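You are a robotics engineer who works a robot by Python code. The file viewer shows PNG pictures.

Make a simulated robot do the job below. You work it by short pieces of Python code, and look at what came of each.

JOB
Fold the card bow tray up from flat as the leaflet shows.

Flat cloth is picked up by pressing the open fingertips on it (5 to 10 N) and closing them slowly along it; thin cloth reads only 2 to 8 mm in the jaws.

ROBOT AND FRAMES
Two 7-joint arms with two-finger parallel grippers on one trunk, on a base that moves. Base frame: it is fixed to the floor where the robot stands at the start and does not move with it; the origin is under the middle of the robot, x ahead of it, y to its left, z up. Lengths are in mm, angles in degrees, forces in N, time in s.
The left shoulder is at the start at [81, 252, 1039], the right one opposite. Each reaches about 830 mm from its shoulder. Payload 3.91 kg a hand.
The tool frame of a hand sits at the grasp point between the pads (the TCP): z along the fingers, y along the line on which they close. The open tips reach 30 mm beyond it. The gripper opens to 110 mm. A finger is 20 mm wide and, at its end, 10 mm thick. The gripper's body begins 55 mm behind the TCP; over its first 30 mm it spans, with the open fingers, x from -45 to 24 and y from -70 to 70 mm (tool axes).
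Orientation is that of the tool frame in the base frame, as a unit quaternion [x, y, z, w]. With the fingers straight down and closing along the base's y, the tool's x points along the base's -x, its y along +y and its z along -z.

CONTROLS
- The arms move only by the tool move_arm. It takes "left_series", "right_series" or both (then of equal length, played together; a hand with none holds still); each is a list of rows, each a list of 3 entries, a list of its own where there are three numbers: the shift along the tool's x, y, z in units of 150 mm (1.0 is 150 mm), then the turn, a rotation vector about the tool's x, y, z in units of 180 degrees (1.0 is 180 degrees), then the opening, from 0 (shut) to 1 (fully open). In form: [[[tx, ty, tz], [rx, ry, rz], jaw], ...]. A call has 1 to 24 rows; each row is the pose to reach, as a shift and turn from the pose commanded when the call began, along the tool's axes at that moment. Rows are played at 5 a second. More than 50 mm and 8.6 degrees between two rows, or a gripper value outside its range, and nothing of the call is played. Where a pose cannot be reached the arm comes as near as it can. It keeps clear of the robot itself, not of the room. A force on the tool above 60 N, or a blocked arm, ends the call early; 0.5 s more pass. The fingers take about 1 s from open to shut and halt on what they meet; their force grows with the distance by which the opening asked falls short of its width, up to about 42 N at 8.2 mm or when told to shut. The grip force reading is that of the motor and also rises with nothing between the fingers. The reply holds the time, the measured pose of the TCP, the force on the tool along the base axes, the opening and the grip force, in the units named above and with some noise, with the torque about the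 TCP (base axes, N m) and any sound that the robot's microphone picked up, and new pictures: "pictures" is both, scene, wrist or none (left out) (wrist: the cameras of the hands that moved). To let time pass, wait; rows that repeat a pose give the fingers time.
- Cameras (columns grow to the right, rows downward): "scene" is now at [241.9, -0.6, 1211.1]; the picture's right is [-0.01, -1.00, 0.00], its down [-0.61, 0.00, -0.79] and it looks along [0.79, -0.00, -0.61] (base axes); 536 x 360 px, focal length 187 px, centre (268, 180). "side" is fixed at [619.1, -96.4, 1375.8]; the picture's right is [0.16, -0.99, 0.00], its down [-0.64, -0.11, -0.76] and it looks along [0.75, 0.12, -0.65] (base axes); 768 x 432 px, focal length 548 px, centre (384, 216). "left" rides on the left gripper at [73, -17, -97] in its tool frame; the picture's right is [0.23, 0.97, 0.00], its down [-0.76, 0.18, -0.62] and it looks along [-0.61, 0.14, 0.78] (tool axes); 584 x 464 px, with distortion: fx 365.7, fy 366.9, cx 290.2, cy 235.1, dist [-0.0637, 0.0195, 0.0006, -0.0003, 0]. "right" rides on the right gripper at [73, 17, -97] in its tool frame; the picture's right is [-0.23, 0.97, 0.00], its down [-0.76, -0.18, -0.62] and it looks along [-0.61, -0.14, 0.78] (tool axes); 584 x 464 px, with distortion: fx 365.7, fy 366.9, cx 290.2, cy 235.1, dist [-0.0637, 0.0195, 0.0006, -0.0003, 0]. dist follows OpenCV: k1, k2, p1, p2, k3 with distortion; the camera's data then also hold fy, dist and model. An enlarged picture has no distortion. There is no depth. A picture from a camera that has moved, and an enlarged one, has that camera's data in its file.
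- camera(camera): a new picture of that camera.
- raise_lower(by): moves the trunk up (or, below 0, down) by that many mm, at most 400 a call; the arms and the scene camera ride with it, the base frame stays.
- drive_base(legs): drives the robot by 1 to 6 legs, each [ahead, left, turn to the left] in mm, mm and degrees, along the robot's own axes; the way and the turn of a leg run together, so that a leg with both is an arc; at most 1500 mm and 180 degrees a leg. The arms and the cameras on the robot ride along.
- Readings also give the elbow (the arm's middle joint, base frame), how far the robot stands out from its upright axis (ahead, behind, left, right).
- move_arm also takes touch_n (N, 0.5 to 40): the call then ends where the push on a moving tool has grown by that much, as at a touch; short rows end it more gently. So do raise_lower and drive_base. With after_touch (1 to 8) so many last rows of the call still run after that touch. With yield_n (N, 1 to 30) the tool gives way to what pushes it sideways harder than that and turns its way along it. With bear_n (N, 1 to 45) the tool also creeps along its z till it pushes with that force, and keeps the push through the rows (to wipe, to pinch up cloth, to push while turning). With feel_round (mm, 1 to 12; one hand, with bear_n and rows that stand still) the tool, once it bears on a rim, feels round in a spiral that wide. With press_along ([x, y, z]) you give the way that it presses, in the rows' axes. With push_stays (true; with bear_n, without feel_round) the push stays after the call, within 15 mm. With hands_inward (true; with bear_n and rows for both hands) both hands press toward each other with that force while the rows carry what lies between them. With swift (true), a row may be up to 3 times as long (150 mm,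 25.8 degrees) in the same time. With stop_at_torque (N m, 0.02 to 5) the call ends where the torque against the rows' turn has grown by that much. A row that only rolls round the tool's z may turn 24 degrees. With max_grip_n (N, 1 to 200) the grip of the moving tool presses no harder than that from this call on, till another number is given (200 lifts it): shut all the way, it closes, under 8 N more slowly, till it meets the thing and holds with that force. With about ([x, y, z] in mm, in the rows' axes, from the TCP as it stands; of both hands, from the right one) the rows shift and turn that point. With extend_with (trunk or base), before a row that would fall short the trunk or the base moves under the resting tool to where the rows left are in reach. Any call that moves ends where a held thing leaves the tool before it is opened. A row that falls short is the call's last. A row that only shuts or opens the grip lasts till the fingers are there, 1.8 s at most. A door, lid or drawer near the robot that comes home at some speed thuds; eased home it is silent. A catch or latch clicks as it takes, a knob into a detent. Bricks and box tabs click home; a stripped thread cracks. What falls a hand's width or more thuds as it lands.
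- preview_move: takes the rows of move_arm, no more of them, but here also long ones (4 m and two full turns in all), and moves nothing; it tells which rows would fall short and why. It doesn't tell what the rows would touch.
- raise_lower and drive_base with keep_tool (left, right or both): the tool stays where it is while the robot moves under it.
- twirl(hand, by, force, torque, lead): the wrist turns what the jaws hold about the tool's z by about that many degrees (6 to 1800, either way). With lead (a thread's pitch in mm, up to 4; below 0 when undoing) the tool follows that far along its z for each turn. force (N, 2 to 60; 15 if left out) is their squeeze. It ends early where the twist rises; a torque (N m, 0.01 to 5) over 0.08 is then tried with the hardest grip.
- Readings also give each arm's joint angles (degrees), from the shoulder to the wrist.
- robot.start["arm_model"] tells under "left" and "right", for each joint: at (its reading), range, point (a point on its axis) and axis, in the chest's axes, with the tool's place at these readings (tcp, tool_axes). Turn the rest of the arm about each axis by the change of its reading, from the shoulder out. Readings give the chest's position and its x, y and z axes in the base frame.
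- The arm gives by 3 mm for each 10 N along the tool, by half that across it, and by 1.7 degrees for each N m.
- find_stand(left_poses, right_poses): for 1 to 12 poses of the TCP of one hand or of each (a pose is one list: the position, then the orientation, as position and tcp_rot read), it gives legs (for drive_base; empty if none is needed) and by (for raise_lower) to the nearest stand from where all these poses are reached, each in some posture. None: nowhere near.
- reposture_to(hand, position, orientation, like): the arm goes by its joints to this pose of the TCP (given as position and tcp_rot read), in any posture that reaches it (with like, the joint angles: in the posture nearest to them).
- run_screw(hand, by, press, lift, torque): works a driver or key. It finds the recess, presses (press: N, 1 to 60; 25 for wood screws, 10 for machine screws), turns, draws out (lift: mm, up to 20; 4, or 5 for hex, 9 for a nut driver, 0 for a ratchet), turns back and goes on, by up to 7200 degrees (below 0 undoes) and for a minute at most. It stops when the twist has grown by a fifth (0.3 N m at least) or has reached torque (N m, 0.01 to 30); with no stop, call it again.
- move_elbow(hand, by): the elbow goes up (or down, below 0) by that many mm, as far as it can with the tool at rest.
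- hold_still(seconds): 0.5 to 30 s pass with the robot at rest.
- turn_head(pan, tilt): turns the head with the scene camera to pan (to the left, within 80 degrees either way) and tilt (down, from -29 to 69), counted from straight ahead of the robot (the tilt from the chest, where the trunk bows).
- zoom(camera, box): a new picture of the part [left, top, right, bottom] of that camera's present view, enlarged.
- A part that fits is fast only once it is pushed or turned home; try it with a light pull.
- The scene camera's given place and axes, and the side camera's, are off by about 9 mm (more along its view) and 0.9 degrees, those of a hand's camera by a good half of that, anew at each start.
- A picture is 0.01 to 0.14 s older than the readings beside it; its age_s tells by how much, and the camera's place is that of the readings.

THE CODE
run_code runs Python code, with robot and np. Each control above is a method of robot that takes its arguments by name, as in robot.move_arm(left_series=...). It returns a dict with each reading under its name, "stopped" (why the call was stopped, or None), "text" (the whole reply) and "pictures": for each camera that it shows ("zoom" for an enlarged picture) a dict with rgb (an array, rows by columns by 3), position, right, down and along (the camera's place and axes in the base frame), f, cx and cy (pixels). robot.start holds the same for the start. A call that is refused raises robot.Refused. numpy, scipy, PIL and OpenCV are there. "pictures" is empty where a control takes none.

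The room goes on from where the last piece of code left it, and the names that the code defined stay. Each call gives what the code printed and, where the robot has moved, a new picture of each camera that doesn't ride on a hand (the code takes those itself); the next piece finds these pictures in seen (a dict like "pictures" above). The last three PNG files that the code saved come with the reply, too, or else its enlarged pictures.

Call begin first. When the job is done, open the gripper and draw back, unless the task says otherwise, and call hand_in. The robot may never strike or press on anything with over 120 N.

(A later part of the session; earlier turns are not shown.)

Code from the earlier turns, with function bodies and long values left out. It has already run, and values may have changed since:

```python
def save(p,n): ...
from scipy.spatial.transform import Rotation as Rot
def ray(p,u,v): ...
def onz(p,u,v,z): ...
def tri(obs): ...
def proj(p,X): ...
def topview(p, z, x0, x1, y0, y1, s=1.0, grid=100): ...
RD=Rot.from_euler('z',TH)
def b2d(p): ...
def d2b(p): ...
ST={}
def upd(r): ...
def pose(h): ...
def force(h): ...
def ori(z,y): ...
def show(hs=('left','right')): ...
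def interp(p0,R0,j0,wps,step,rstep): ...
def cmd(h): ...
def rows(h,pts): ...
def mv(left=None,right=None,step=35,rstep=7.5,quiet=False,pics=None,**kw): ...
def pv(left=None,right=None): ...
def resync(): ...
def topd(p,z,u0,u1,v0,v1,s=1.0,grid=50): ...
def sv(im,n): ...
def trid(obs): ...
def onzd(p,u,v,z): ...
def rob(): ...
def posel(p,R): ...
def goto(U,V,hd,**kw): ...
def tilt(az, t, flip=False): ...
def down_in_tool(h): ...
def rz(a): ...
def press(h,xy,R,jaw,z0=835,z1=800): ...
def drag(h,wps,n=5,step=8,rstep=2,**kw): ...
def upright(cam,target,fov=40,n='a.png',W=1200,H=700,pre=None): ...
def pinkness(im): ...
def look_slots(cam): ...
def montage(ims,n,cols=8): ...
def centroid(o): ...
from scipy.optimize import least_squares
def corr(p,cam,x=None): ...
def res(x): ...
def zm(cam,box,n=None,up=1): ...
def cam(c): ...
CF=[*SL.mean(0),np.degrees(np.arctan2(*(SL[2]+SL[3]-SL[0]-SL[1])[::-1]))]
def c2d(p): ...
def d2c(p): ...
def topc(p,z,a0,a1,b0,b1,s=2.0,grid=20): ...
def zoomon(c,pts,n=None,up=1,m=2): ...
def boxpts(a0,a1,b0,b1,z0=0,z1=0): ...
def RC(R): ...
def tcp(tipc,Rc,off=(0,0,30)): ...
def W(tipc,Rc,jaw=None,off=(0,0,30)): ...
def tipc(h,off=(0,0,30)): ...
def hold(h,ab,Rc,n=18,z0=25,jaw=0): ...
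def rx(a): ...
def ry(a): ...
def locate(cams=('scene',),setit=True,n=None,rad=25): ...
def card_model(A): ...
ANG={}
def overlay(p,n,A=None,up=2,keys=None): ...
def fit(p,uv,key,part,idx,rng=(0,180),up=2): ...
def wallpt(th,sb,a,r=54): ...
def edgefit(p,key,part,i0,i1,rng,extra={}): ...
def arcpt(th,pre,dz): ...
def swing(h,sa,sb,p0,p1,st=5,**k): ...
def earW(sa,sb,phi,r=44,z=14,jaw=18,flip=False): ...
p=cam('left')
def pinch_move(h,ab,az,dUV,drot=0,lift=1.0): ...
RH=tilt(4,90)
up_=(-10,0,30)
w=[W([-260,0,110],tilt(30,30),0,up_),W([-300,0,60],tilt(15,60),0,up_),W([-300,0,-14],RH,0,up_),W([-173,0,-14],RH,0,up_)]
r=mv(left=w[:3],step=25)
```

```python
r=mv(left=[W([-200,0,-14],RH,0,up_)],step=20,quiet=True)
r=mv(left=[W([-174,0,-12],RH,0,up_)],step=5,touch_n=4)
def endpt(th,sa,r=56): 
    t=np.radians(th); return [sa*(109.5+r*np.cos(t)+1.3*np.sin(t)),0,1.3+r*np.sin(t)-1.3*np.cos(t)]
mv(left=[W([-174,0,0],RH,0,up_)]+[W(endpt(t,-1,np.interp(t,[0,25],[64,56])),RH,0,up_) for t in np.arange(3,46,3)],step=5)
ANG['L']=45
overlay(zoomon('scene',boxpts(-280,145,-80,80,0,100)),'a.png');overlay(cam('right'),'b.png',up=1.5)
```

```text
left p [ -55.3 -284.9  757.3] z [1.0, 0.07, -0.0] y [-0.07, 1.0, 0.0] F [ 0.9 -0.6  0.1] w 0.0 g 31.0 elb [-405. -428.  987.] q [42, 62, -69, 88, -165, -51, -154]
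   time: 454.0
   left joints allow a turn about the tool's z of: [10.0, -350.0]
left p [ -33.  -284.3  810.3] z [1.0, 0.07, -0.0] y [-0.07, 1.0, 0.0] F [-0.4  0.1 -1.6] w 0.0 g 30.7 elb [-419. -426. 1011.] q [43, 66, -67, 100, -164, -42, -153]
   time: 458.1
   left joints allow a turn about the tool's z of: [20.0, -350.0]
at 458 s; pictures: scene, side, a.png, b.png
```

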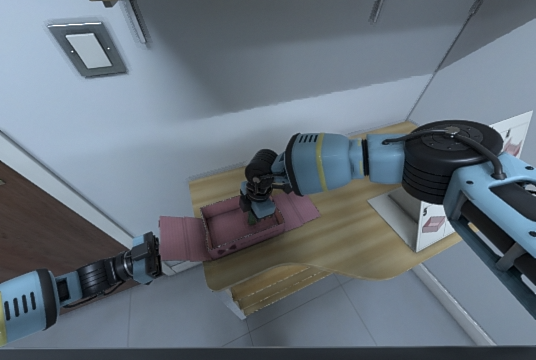

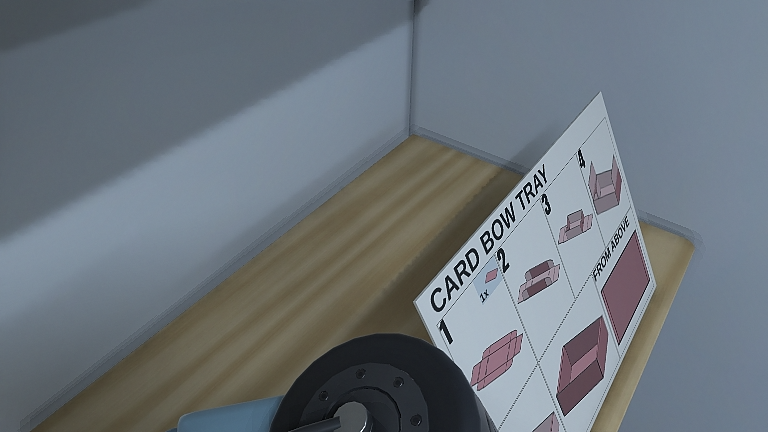

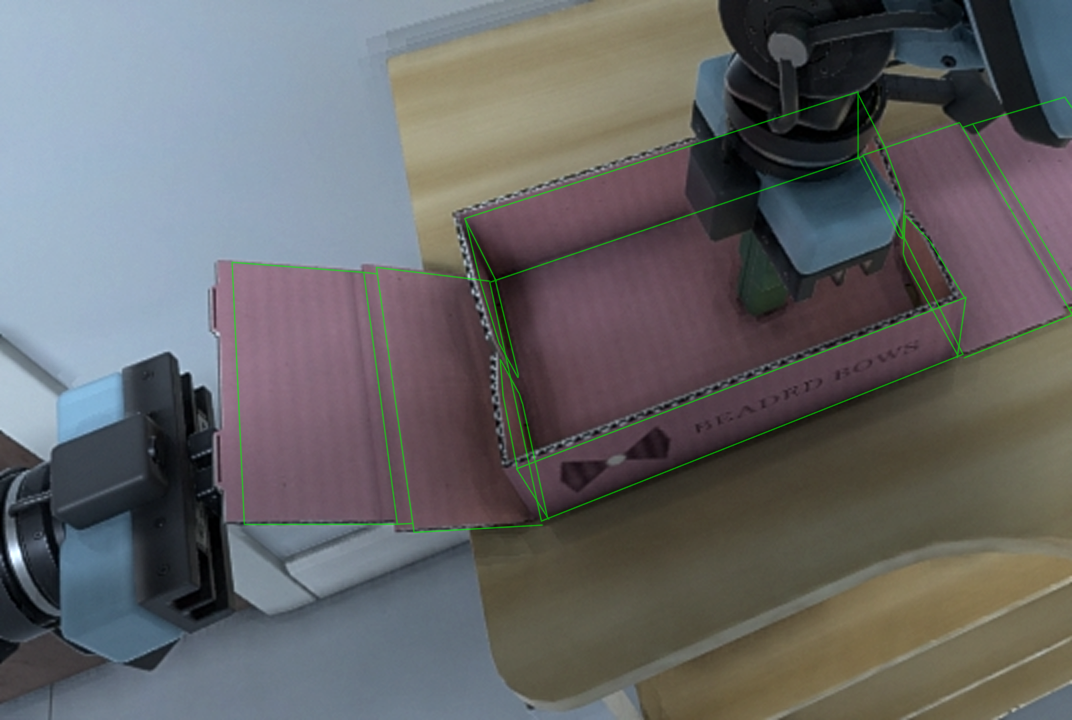

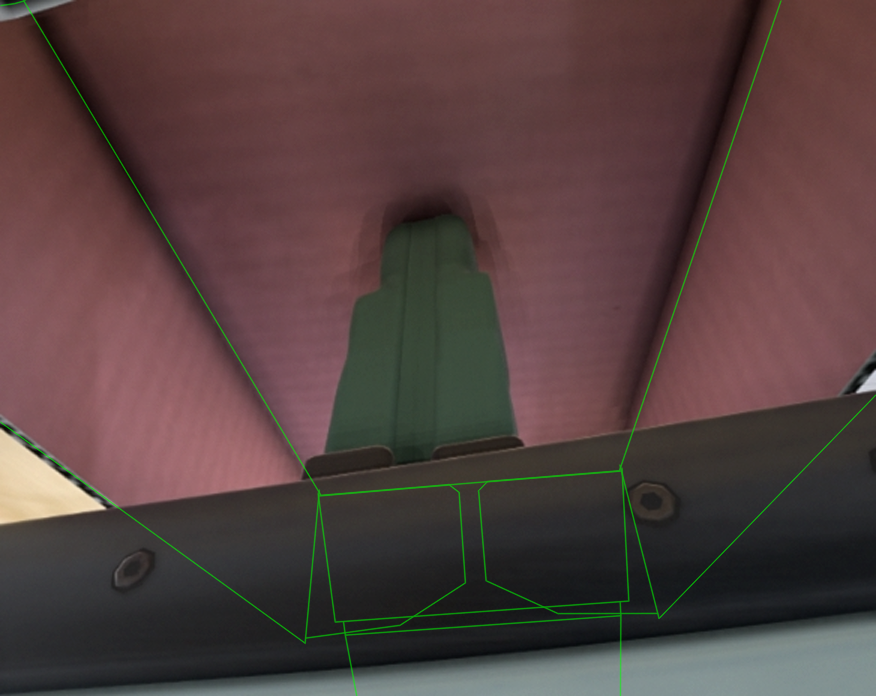

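```python
for t0,t1 in((48,72),(75,84),(86,90),(91,93)):
    mv(left=[W(endpt(t,-1),RH,0,up_) for t in np.linspace(t0,t1,int((t1-t0)/2.5)+2)]+[W(endpt(t1,-1),RH,0,up_)]*2,quiet=True);print(t1,tipc('left',up_),force('left'))
    if np.linalg.norm(force('left'))>9: break
ANG['L']=90
overlay(zoomon('scene',boxpts(-200,145,-80,80,0,130)),'a.png')
mv(left=[W(endpt(t,-1),RH,0,up_) for t in np.arange(88,34,-4)]+[W([-230,0,40],RH,0,up_)],step=15,quiet=True)
ANG['L']=55
overlay(zoomon('scene',boxpts(-200,145,-80,80,0,130)),'b.png')
```

```text
72 [-130.4    1.6   53.9] [-1.2  0.2 -0.6]
84 [-118.7    1.1   57.4] [-2.5  1.9 -0.4]
90 [-112.5    1.6   57.7] [-1.7 -0.3  1.6]
93 [-110.7    2.3   57.9] [-3.7 -0.4  1.1]
at 469 s; pictures: scene, side, a.png, b.png
```

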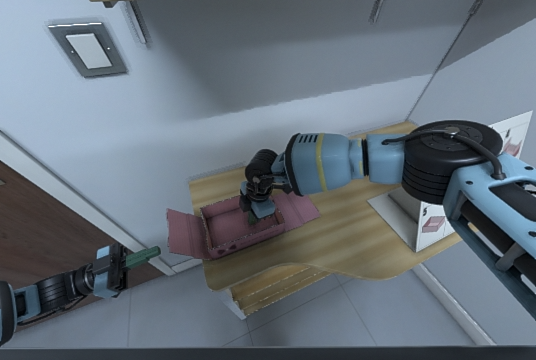

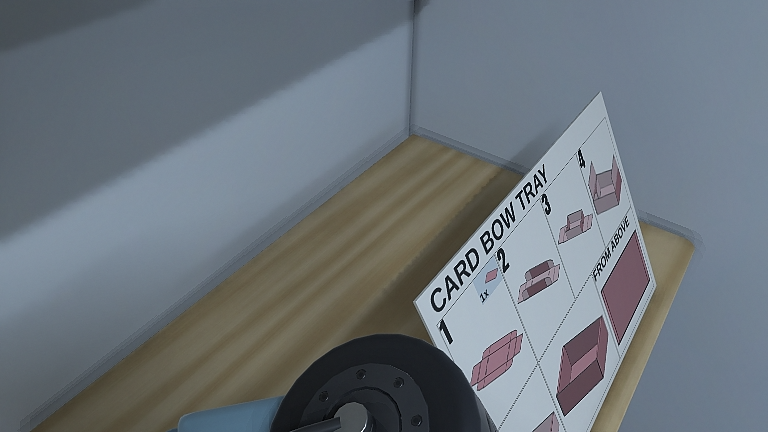

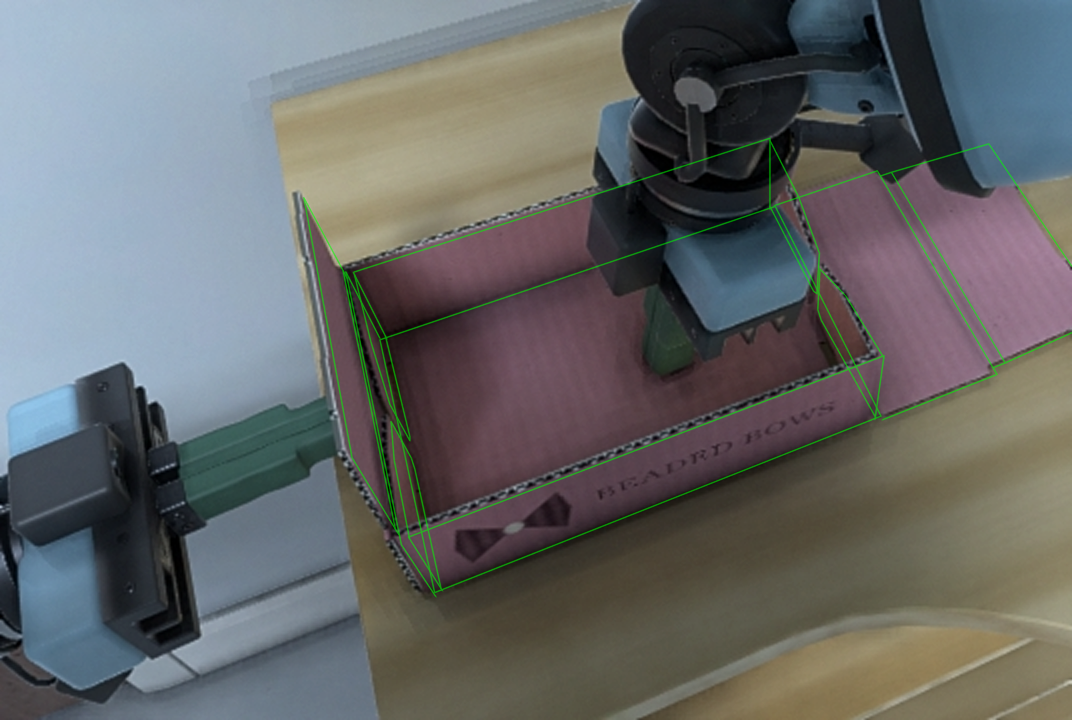

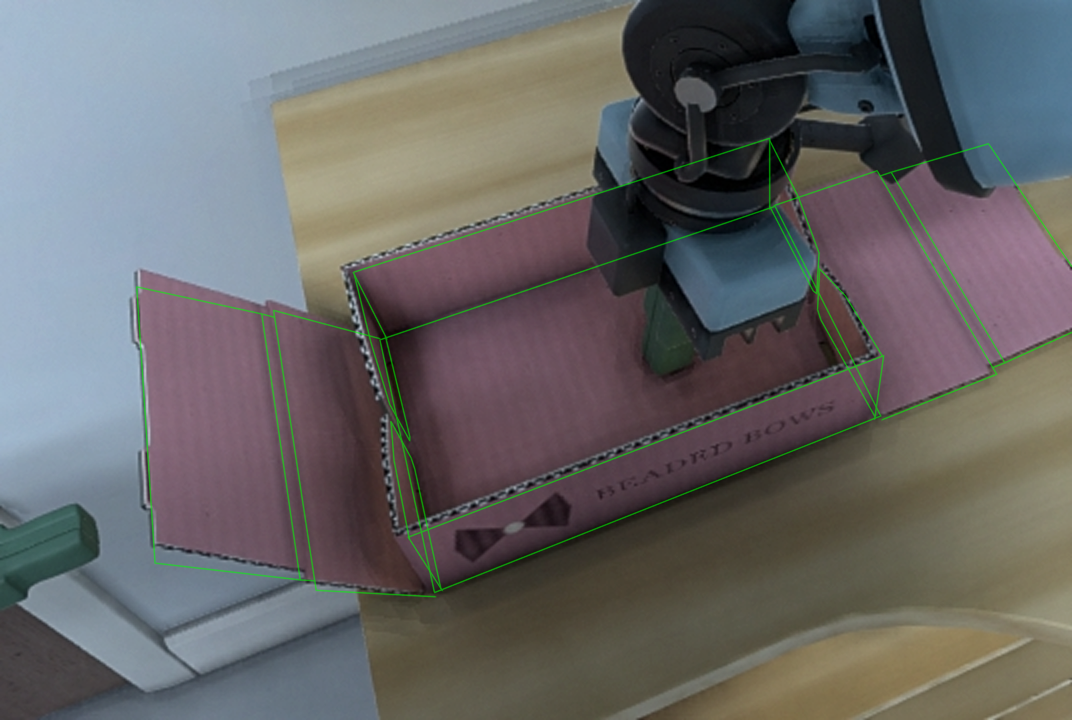

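```python
ANG['L']=59
mv(right=[W([25,0,100],tilt(-172,12)),W([160,0,100],tilt(-90,0),60),W([200,0,100],tilt(0,0),60),W([215,0,80],tilt(90,0),60)])
w=[W([-235,0,100],tilt(15,70),0),W([-215,20,145],tilt(25,35),0),W([-100,20,150],tilt(30,15),0),W([-30,0,100],tilt(25,12),0)]
pv(left=w);mv(left=w)
hold('left',[-30,0],tilt(25,12),n=26,z0=18)
overlay(cam('right'),'a.png',up=1.5)
```

```text
right p [ 362.9 -286.   891.2] z [-0.0, -0.0, -1.0] y [-1.0, -0.0, 0.0] F [-0.3 -0.   0.5] w 59.9 g 0.1 elb [ 525. -535. 1155.] q [115, 26, -105, 87, -89, 76, -142]
   time: 477.1
   right joints allow a turn about the tool's z of: [310.0, -30.0]
every row is in reach
left p [ 110.4 -283.2  908.2] z [0.18, 0.09, -0.98] y [-0.43, 0.9, 0.0] F [ 0.3  0.5 -0.8] w 0.0 g 30.8 elb [-211. -262. 1200.] q [-54, 147, 66, 117, -98, 61, -138]
   time: 480.9
   left joints allow a turn about the tool's z of: [30.0, -310.0]
touch [-34.3   0.3  30. ] False
left p [ 108.  -285.6  834.7] z [0.19, 0.09, -0.98] y [-0.43, 0.9, -0.0] F [0.8 0.1 0.7] w 0.0 g 30.8 elb [-210. -262. 1140.] q [-67, 147, 67, 113, -110, 59, -137]
   time: 484.1
   left hand out of reach, approached as far as the arm can: row 1 (row 1: joint 1, 2 at its end (1 is at the shoulder); short by 0.0 mm and 0.0 degrees)
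   left joints allow a turn about the tool's z of: [30.0, -300.0]
at 484 s; pictures: scene, side, a.png
```

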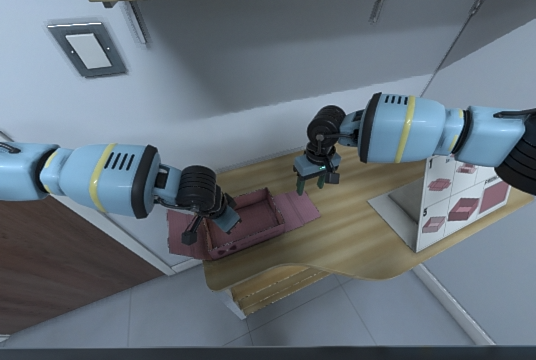

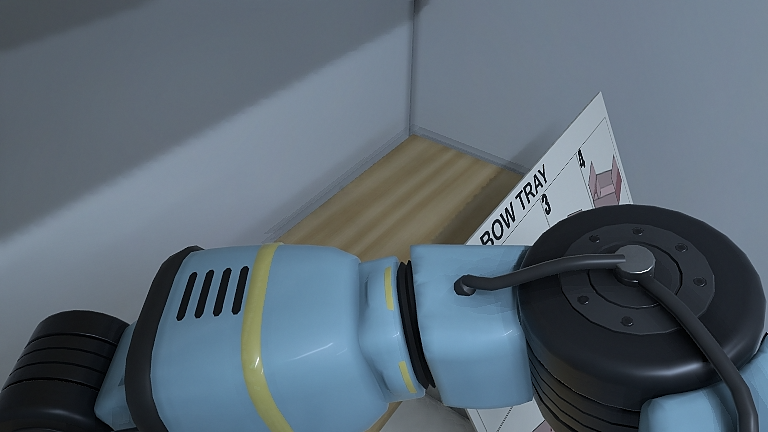

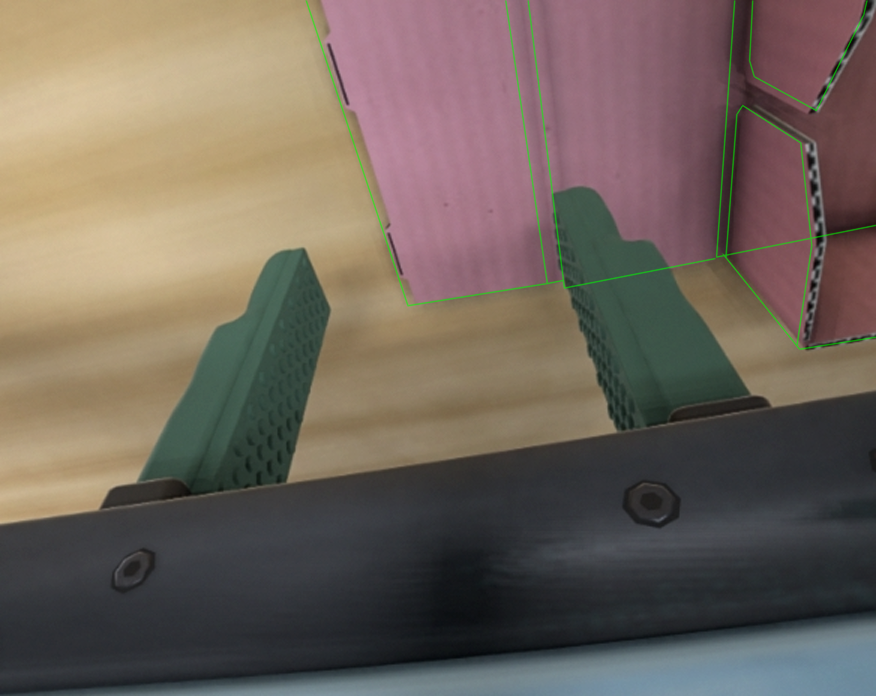

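```python
resync()
r=mv(left=[W([-34,0,150],tilt(25,12)),W([-200,0,160],tilt(30,20)),([-200,-330,930],tilt(35,35))])
pl=posel([-200,-330,900],tilt(35,35))
try:
    r=upd(robot.reposture_to(hand='left',position=pl[:3],orientation=pl[3:],like=[70,60,-75,125,-140,30,-130]));resync();show(['left'])
except robot.Refused as e: print(e)
```

```text
left p [ -91.2 -297.5  958. ] z [0.34, 0.21, -0.92] y [-0.52, 0.86, 0.0] F [ 0.4 -0.9  0.6] w 0.0 g 31.3 elb [-453. -413. 1168.] q [-45, 95, 63, 144, -104, 63, -155]
   time: 486.7
   left hand out of reach, approached as far as the arm can: row 11 (row 11: joint 4 at its end (1 is at the shoulder); short by 24.0 mm and 3.0 degrees)
   left joints allow a turn about the tool's z of: [10.0, -320.0]
it found no way there; nothing moved
at 487 s; pictures: scene, side
```

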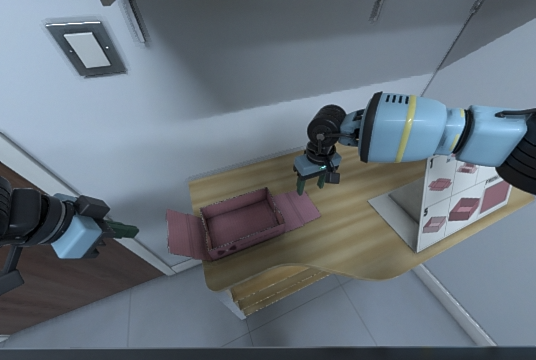

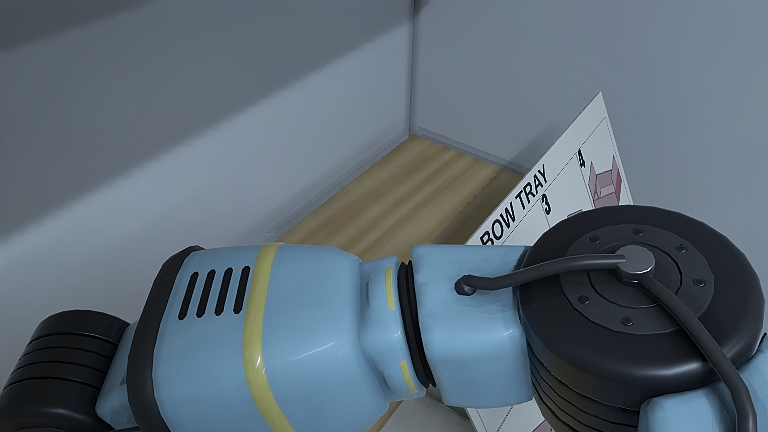

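```python
AM=robot.start['arm_model']
def fk(h,q):
    m=AM[h];P=np.array(m['point']+[m['tcp']],float);A=np.array(m['axis'],float);T=np.array(m['tool_axes'],float)
    for i in range(7):
        R=Rot.from_rotvec(A[i]/np.linalg.norm(A[i])*np.radians(q[i]-m['at'][i]));o=P[i].copy()
        P[i+1:]=R.apply(P[i+1:]-o)+o
        if i<6:A[i+1:]=R.apply(A[i+1:])
        T=R.apply(T)
    C=np.array(ST['chest axes']);P=P@C+ST['chest position'];T=T@C
    return b2d(P),RD.inv()*Rot.from_matrix(T.T)
def ik(h,p,R,q0):
    rg=np.array(AM[h]['range'])
    def f(q):
        P,Q=fk(h,q);return np.r_[P[-1]-p,np.degrees((R.inv()*Q).as_rotvec())*2,(q-q0)*.02]
    s=least_squares(f,np.clip(q0,rg[:,0]+1,rg[:,1]-1),bounds=(rg[:,0],rg[:,1]));return s.x,np.abs(s.fun[:6]).max()
for h in('left','right'): print(fk(h,ST[h+'_joint angles'])[0][[1,3,5,7]].round(),pose(h)[0])
p=np.array([-130,-265,905.]);R=tilt(45,20)
q,e=ik('left',p,R,np.array([85,60,-78,130,-120,70,-130.]));print(q,e,fk('left',q)[0][3])
pl=posel(p,R)
try:
    r=upd(robot.reposture_to(hand='left',position=pl[:3],orientation=pl[3:],like=q.tolist()));resync();show(['left'])
except robot.Refused as e: print(e)
```

```text
[[-171. -591. 1157.]
 [-454. -414. 1164.]
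 [-157. -336. 1132.]
 [ -92. -297.  958.]] [ -91.2 -297.5  958. ]
[[ 297. -778. 1157.]
 [ 526. -535. 1157.]
 [ 364. -284. 1079.]
 [ 364. -285.  889.]] [ 362.7 -285.   889.5]
[  86.    86.   -76.7  137.4 -113.4   63.8 -147.8] 0.007797235862184348 [-458.5 -422.6 1137.9]
left p [-130.6 -265.7  904.2] z [0.24, 0.25, -0.94] y [-0.71, 0.71, 0.0] F [-0.6 -0.1 -2. ] w 0.0 g 30.9 elb [-460. -423. 1140.] q [-68, 94, 79, 138, -112, 63, -147]
   time: 492.5
at 492 s; pictures: scene, side
```

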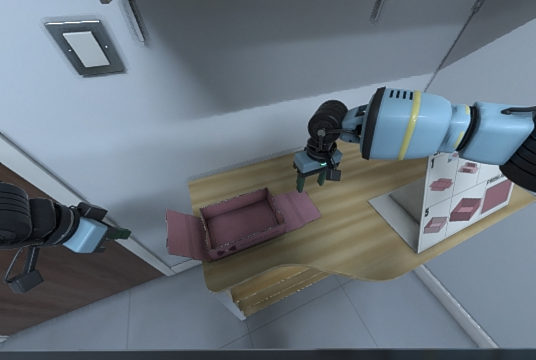

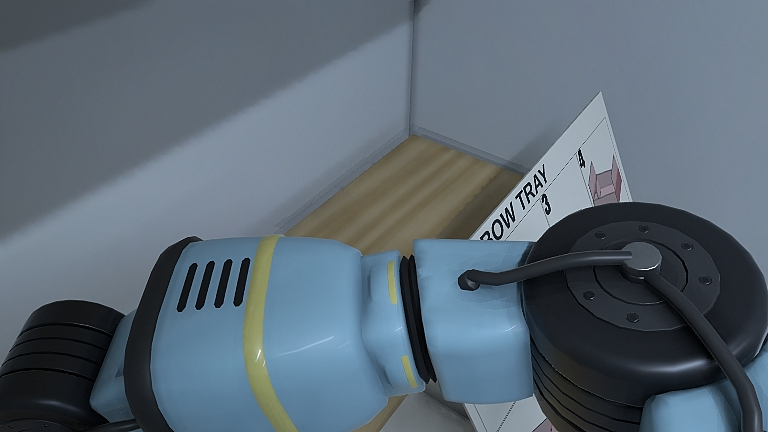

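```python
r=upd(robot.move_elbow(hand='left',by=-100));resync();show(['left'])
```

```text
left p [-129.5 -265.1  905.7] z [0.24, 0.25, -0.94] y [-0.71, 0.71, 0.0] F [ 0.3 -0.3  0.3] w 0.0 g 30.6 elb [-459. -422. 1138.] q [-68, 93, 79, 138, -112, 64, -147]
   time: 493.0
   left hand out of reach, approached as far as the arm can: row 1
at 493 s; pictures: scene, side
```

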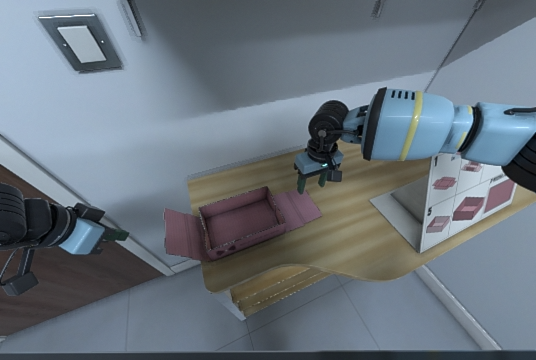

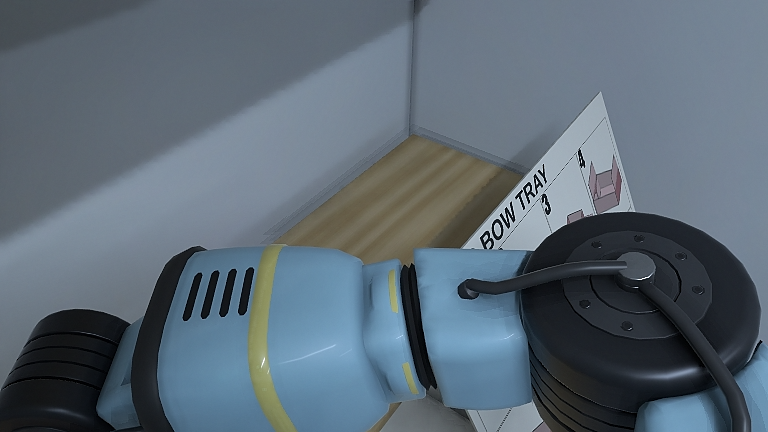

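```python
p=np.array([-240,-290,800.]);R=tilt(40,35)
q,e=ik('left',p,R,np.array([45,62,-65,110,-140,10,-130.]));print(q,e,fk('left',q)[0][3])
q0=np.array(ST['left_joint angles'])
for s in np.linspace(0,1,6):
    P,_=fk('left',q0+(q-q0)*s);print(P[[3,5,7]].round().tolist())
pl=posel(p,R)
try:
    r=upd(robot.reposture_to(hand='left',position=pl[:3],orientation=pl[3:],like=q.tolist()));resync();show(['left'])
except robot.Refused as e: print(e)
```

```text
[  50.8  103.   -78.1  128.  -156.3   10.1 -133.1] 0.018959729809229692 [-483.  -478.8 1191.8]
[[-460.0, -421.0, 1139.0], [-177.0, -311.0, 1084.0], [-131.0, -265.0, 906.0]]
[[-456.0, -414.0, 1147.0], [-181.0, -310.0, 1053.0], [-125.0, -252.0, 880.0]]
[[-455.0, -415.0, 1161.0], [-199.0, -311.0, 1025.0], [-136.0, -244.0, 858.0]]
[[-461.0, -426.0, 1178.0], [-233.0, -316.0, 1001.0], [-165.0, -244.0, 838.0]]
[[-470.0, -448.0, 1190.0], [-277.0, -331.0, 979.0], [-204.0, -258.0, 820.0]]
[[-483.0, -479.0, 1192.0], [-324.0, -360.0, 956.0], [-240.0, -290.0, 800.0]]
left p [-239.8 -289.7  800.7] z [0.43, 0.37, -0.82] y [-0.65, 0.76, 0.0] F [-0.2  0.2 -0.1] w 0.0 g 30.7 elb [-486. -480. 1190.] q [51, 103, -78, 128, -156, 11, -133]
   time: 498.6
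at 499 s; pictures: scene, side
```

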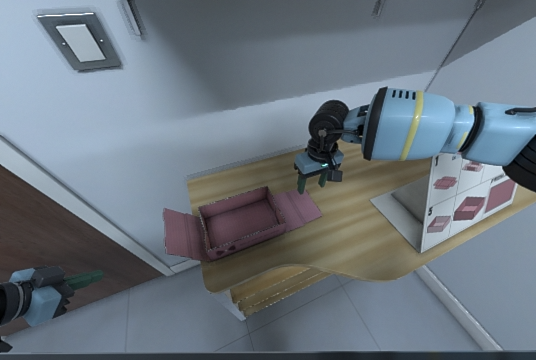

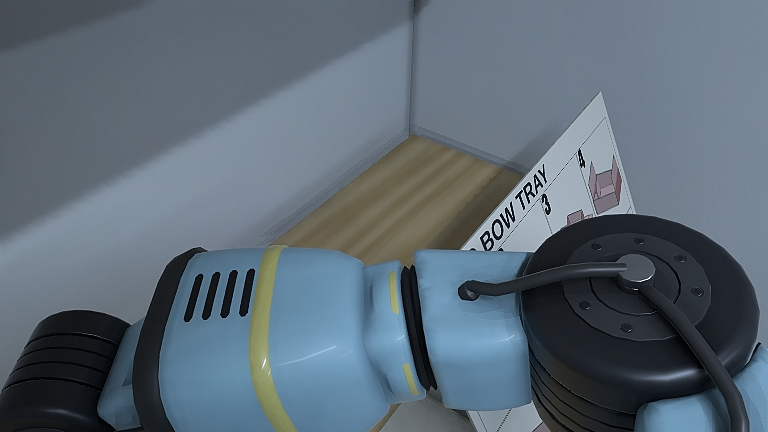

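```python
p=np.array([-110,-240,910.]);R=tilt(50,3)
q,e=ik('left',p,R,np.array([95,55,-75,120,-100,85,-120.]));print(q,e,fk('left',q)[0][3])
q0=np.array(ST['left_joint angles'])
for s in np.linspace(0,1,6):
    P,_=fk('left',q0+(q-q0)*s);print(P[[3,5,7]].round().tolist())
pl=posel(p,R)
try:
    r=upd(robot.reposture_to(hand='left',position=pl[:3],orientation=pl[3:],like=q.tolist()));resync();show(['left'])
except robot.Refused as e: print(e)
rob()
```

```text
[  95.5   71.2  -75.4  125.3  -99.8   87.3 -144.9] 0.004974403829982611 [-405.5 -355.5 1105.2]
[[-482.0, -480.0, 1191.0], [-322.0, -361.0, 956.0], [-239.0, -290.0, 800.0]]
[[-480.0, -465.0, 1158.0], [-283.0, -329.0, 963.0], [-220.0, -249.0, 803.0]]
[[-470.0, -444.0, 1130.0], [-241.0, -300.0, 982.0], [-194.0, -225.0, 814.0]]
[[-454.0, -416.0, 1112.0], [-198.0, -275.0, 1012.0], [-164.0, -217.0, 834.0]]
[[-432.0, -386.0, 1103.0], [-156.0, -257.0, 1052.0], [-134.0, -223.0, 866.0]]
[[-406.0, -355.0, 1105.0], [-116.0, -248.0, 1100.0], [-110.0, -240.0, 910.0]]
left p [-109.4 -240.   909.3] z [0.03, 0.04, -1.0] y [-0.77, 0.64, 0.0] F [0.1 0.3 0.3] w 0.0 g 30.9 elb [-405. -356. 1099.] q [90, 70, -70, 125, -101, 89, -145]
   time: 501.3
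robot [  40. -740.] heading rel wall -21.8 chest [  57.1 -700.  1157.8] stands [593.0, 286.0, 628.0, 450.0] trunk [-410.0, 104.0]
at 501 s; pictures: scene, side
```

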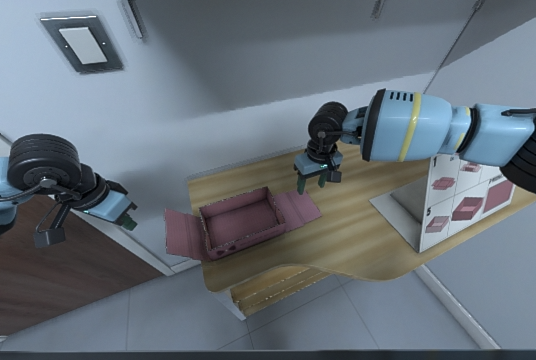

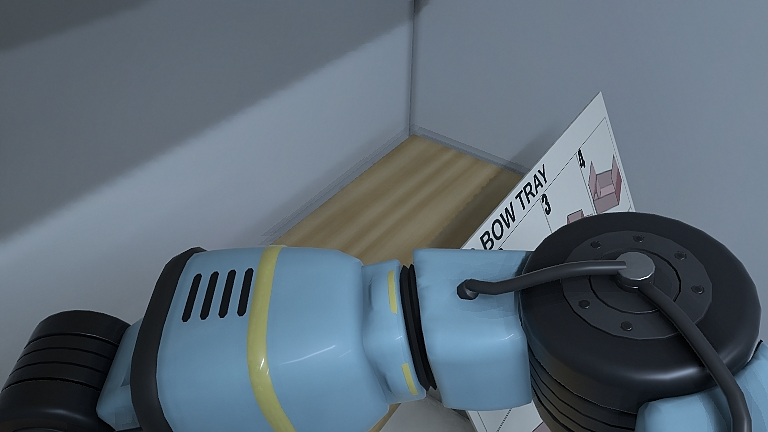

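```python
mv(left=[([-100,-240,950],tilt(50,3)),W([-70,10,140],tilt(45,8)),W([-30,0,100],tilt(35,12))])
hold('left',[-30,0],tilt(35,12),n=26,z0=18)
mv(right=[W([200,-40,95],tilt(90,0),110)],quiet=True)
p=cam('right');sv(topc(p,2.6,90,270,-90,90,5,10),'a.png')
```

```text
left p [ 113.6 -288.6  910.5] z [0.17, 0.12, -0.98] y [-0.58, 0.81, -0.0] F [0.2 0.1 1. ] w 0.0 g 30.6 elb [-221. -274. 1059.] q [97, 35, -78, 119, -112, 90, -132]
   time: 503.8
   left joints allow a turn about the tool's z of: [40.0, -320.0]
touch [-30.6   0.9   6.4] True
left p [ 113.4 -287.4  815.3] z [0.17, 0.12, -0.98] y [-0.57, 0.82, 0.0] F [-5.4 -0.8 25.1] w 0.0 g 31.0 elb [-229. -284. 1014.] q [88, 35, -84, 113, -123, 81, -135]
   time: 508.2
   left joints allow a turn about the tool's z of: [40.0, -350.0]
at 510 s; pictures: scene, side, a.png
```

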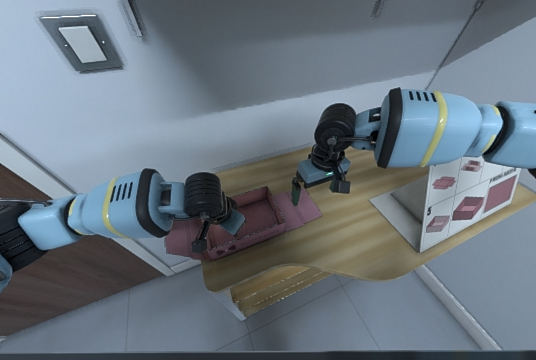

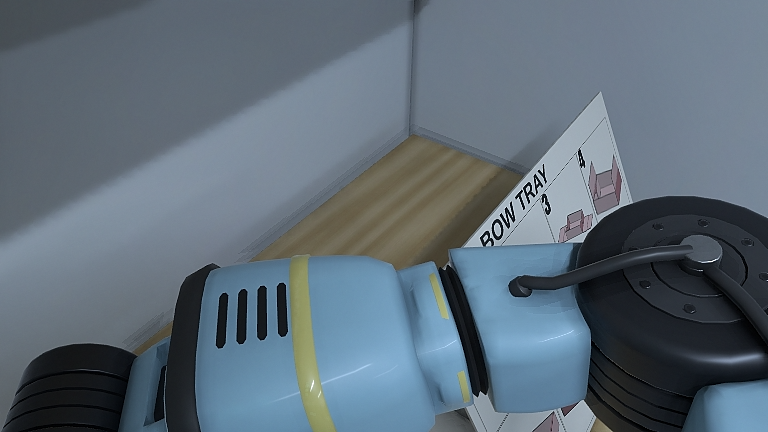

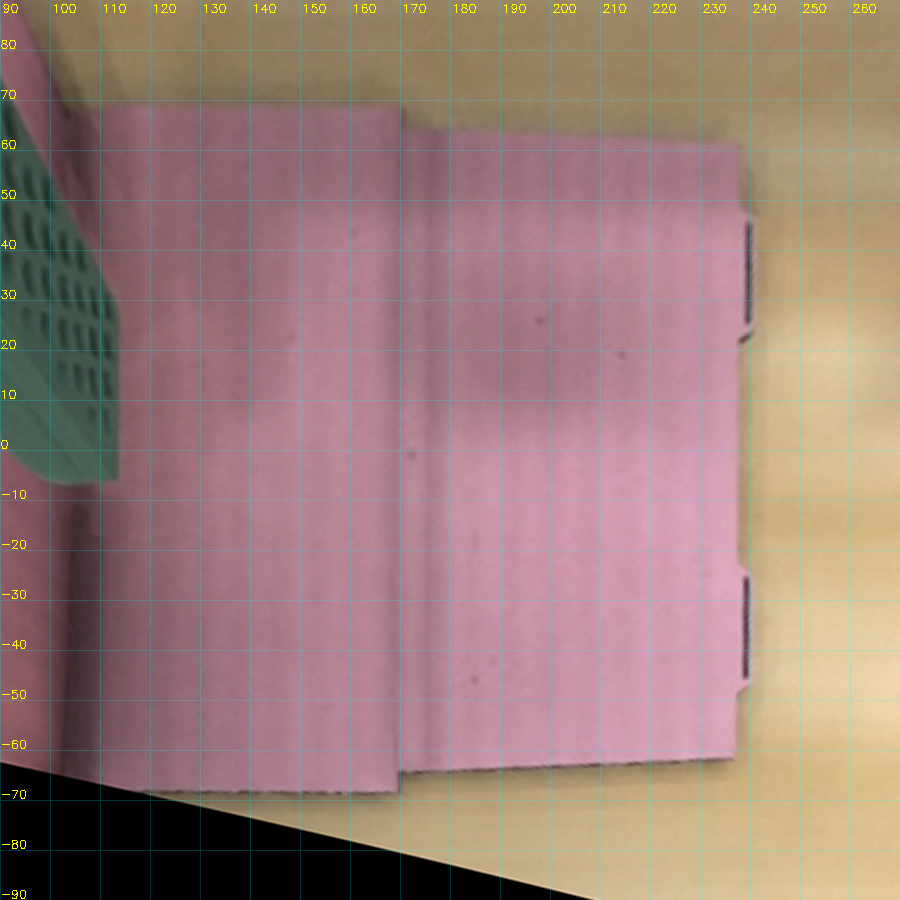

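```python
CF[0]-=3.9;CF[2]-=0.3;CF[1]+=1.2
Re=ry(3.3)*tilt(90,0);offe=(0,-35,30)
mv(right=[W([250,0,60],Re,70,offe),W([250,0,10],Re,70,offe)],step=20,quiet=True)
mv(right=[W([250,0,-6],Re,70,offe)],touch_n=3,step=3);print(tipc('right',offe))
resync();z0=tipc('right',offe)[2]
for a_ in(243,240,238.5):
    mv(right=[W([a_,0,z0-.5],Re,70,offe)]*3,step=2,quiet=True);print(a_,tipc('right',offe),force('right'),ST['right_gripper_force'])
save(cam('right'),'a.png')
```

```text
STOPPED: stopped in row 5 (right hand): the force on the tool changed by as much as was asked; the commanded pose now lies on the row's line, as far along as the tool got
right p [ 363.  -281.9  813.2] z [-0.06, 0.0, -1.0] y [-1.0, -0.0, 0.06] F [-0.3  0.3  0.4] w 70.1 g 0.2 elb [ 520. -532. 1104.] q [110, 25, -106, 82, -90, 69, -144]
   time: 512.9
   right joints allow a turn about the tool's z of: [310.0, -20.0]
   stopped in row 5 (right hand): the force on the tool changed by as much as was asked; the commanded pose now lies on the row's line, as far along as the tool got
[251.    2.3   1.3]
243 [242.6   0.3   0.9] [ 0.5 -0.3  0.8] 0.1
240 [242.4  -1.2   0.9] [ 5.   1.  -0.5] 2.8
238.5 [242.1  -1.3   0.7] [ 6.3 -0.4  1. ] 2.7
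at 516 s; pictures: scene, side, a.png
```

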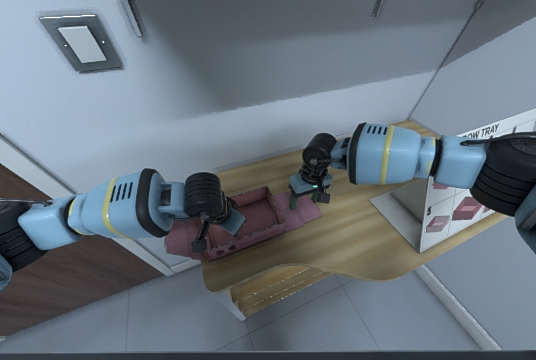

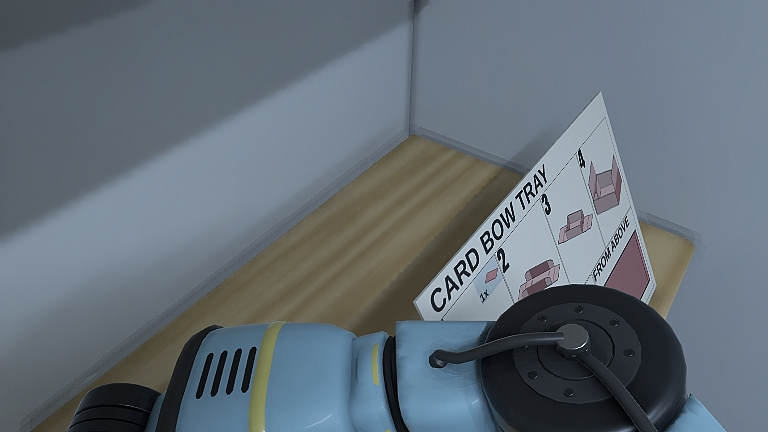

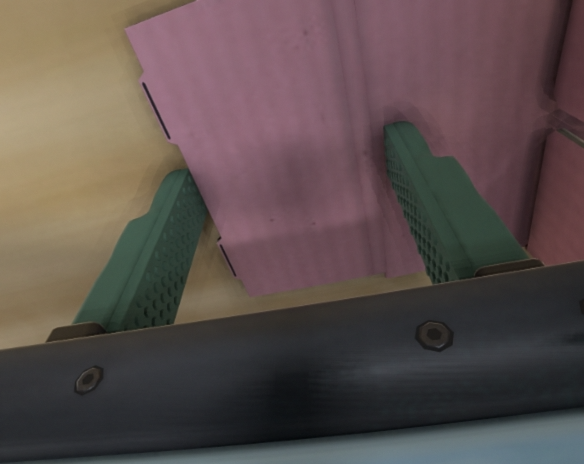

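```python
Rad=129.3;zt=z0
def liftstep(th,Ft=5):
    global Rad
    t=np.radians(th)
    mv(right=[W([109.5+Rad*np.cos(t),0,zt+Rad*np.sin(t)],Re,70,offe)]*2,step=2.5,quiet=True)
    g=ST['right_gripper_force'];F=force('right');print(th,round(Rad,1),tipc('right',offe),F,g)
    Rad-=np.clip(.4*(Ft-2*g),-1,1.2);return g
for th in(1,2,3.5,5,7,9,11,13,15,17,19,21,23,25):
    if liftstep(th)<.6: break
save(cam('right'),'a.png');zoomon('scene',boxpts(0,260,-80,80,0,100),'b.png',2);
```

```text
1 129.3 [241.7  -0.7   2. ] [ 6.2  0.4 -0.4] 4.0
2 130.3 [241.3  -1.6   4.5] [ 4.4  0.8 -0.2] 2.5
3.5 130.3 [240.1  -0.3   7.5] [ 3.1 -1.3  0.1] 1.6
5 129.6 [240.6  -0.2  11.1] [ 6.6  0.6 -0.6] 3.0
7 130.0 [239.4  -1.   15.4] [6.1 0.4 0.5] 3.1
9 130.5 [240.   -1.9  21.1] [3.9 1.1 0.4] 2.0
11 130.1 [237.8  -0.9  24.7] [ 3.8  0.1 -0.2] 1.8
13 129.5 [236.2  -0.   28.6] [ 5.1 -0.7  0.1] 2.6
15 129.6 [232.8  -0.3  34.4] [ 0.3  0.  -0.8] 0.0
at 523 s; pictures: scene, side, a.png, b.png
```

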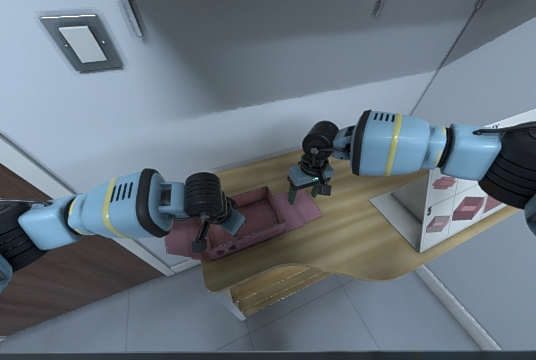

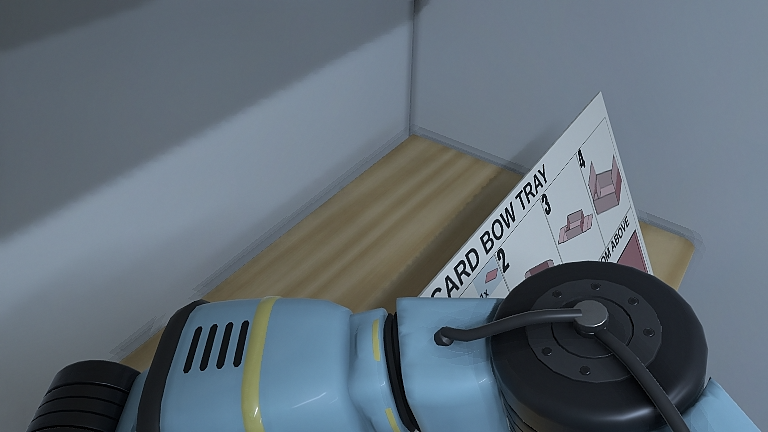

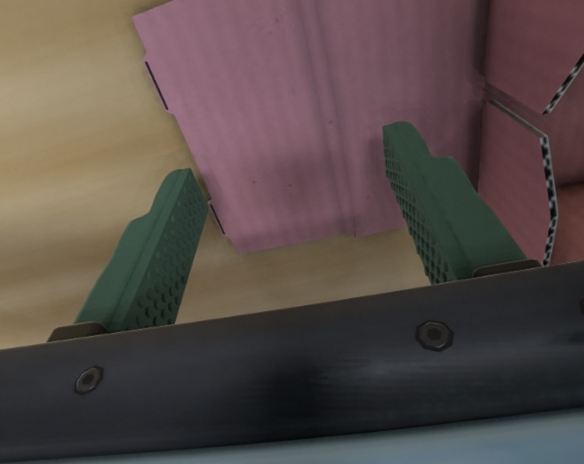

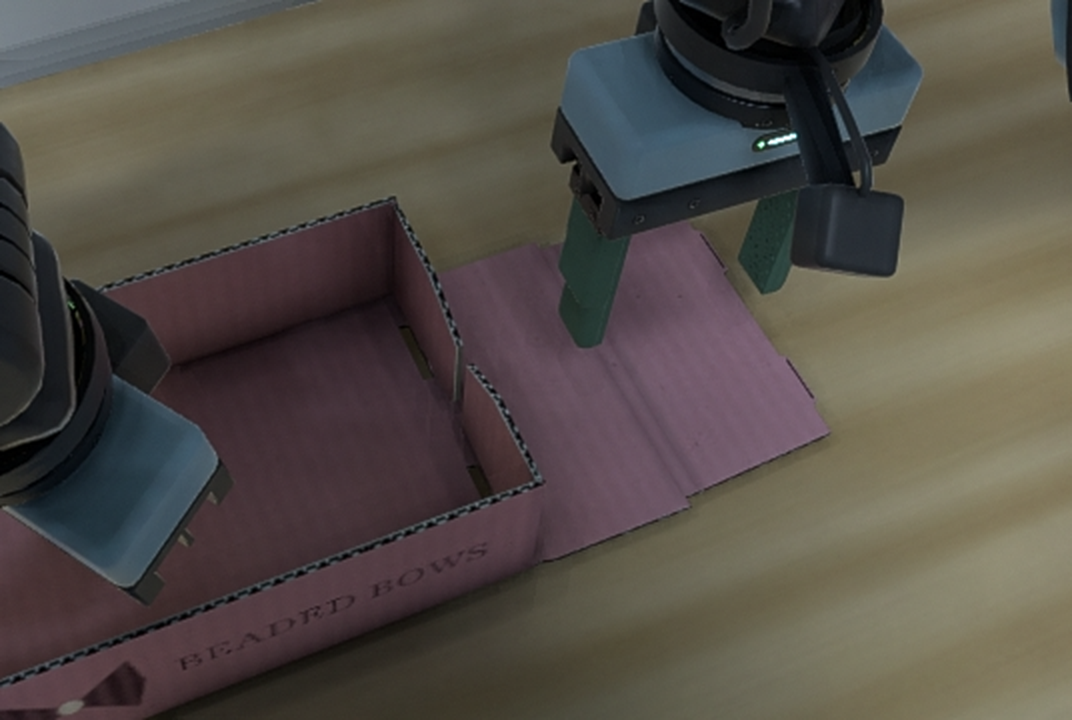

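```python
mv(right=[W([250,0,34],Re,70,offe),W([250,0,4],Re,70,offe)],step=10,quiet=True)
mv(right=[W([250,0,-6],Re,70,offe)],touch_n=3,step=2,quiet=True);print(tipc('right',offe))
resync();z0=tipc('right',offe)[2]
zoomon('right',boxpts(225,255,-62,20,0,10),'a.png',1.5)
mv(right=[W([243,0,z0-1],Re,70,offe),W([238,0,z0-1],Re,70,offe)]+[W([238,0,z0-1],Re,70,offe)]*2,step=2,quiet=True);print(tipc('right',offe),force('right'),ST['right_gripper_force'])
def ep(th):
    t=np.radians(th);Rr=np.interp(th,[0,10,20,30,45],[128.5,128,127,125.5,124]);return [109.5+Rr*np.cos(t),0,z0-1+Rr*np.sin(t)-np.interp(th,[0,10,30],[0,0,3])]
mv(right=[W(ep(t),Re,70,offe) for t in np.arange(1,31,1.5)],quiet=True);print(tipc('right',offe),force('right'),ST['right_gripper_force'])
zoomon('scene',boxpts(0,260,-80,80,0,100),'b.png',2);save(cam('right'),'c.png')
```

```text
[249.3  -1.1   1. ]
[241.3   1.4   1.1] [ 6.3 -1.2  0.8] 2.5
[217.8   1.5  60.2] [-0.  -0.8 -0.6] 0.0
at 532 s; pictures: scene, side, a.png, b.png, c.png
```

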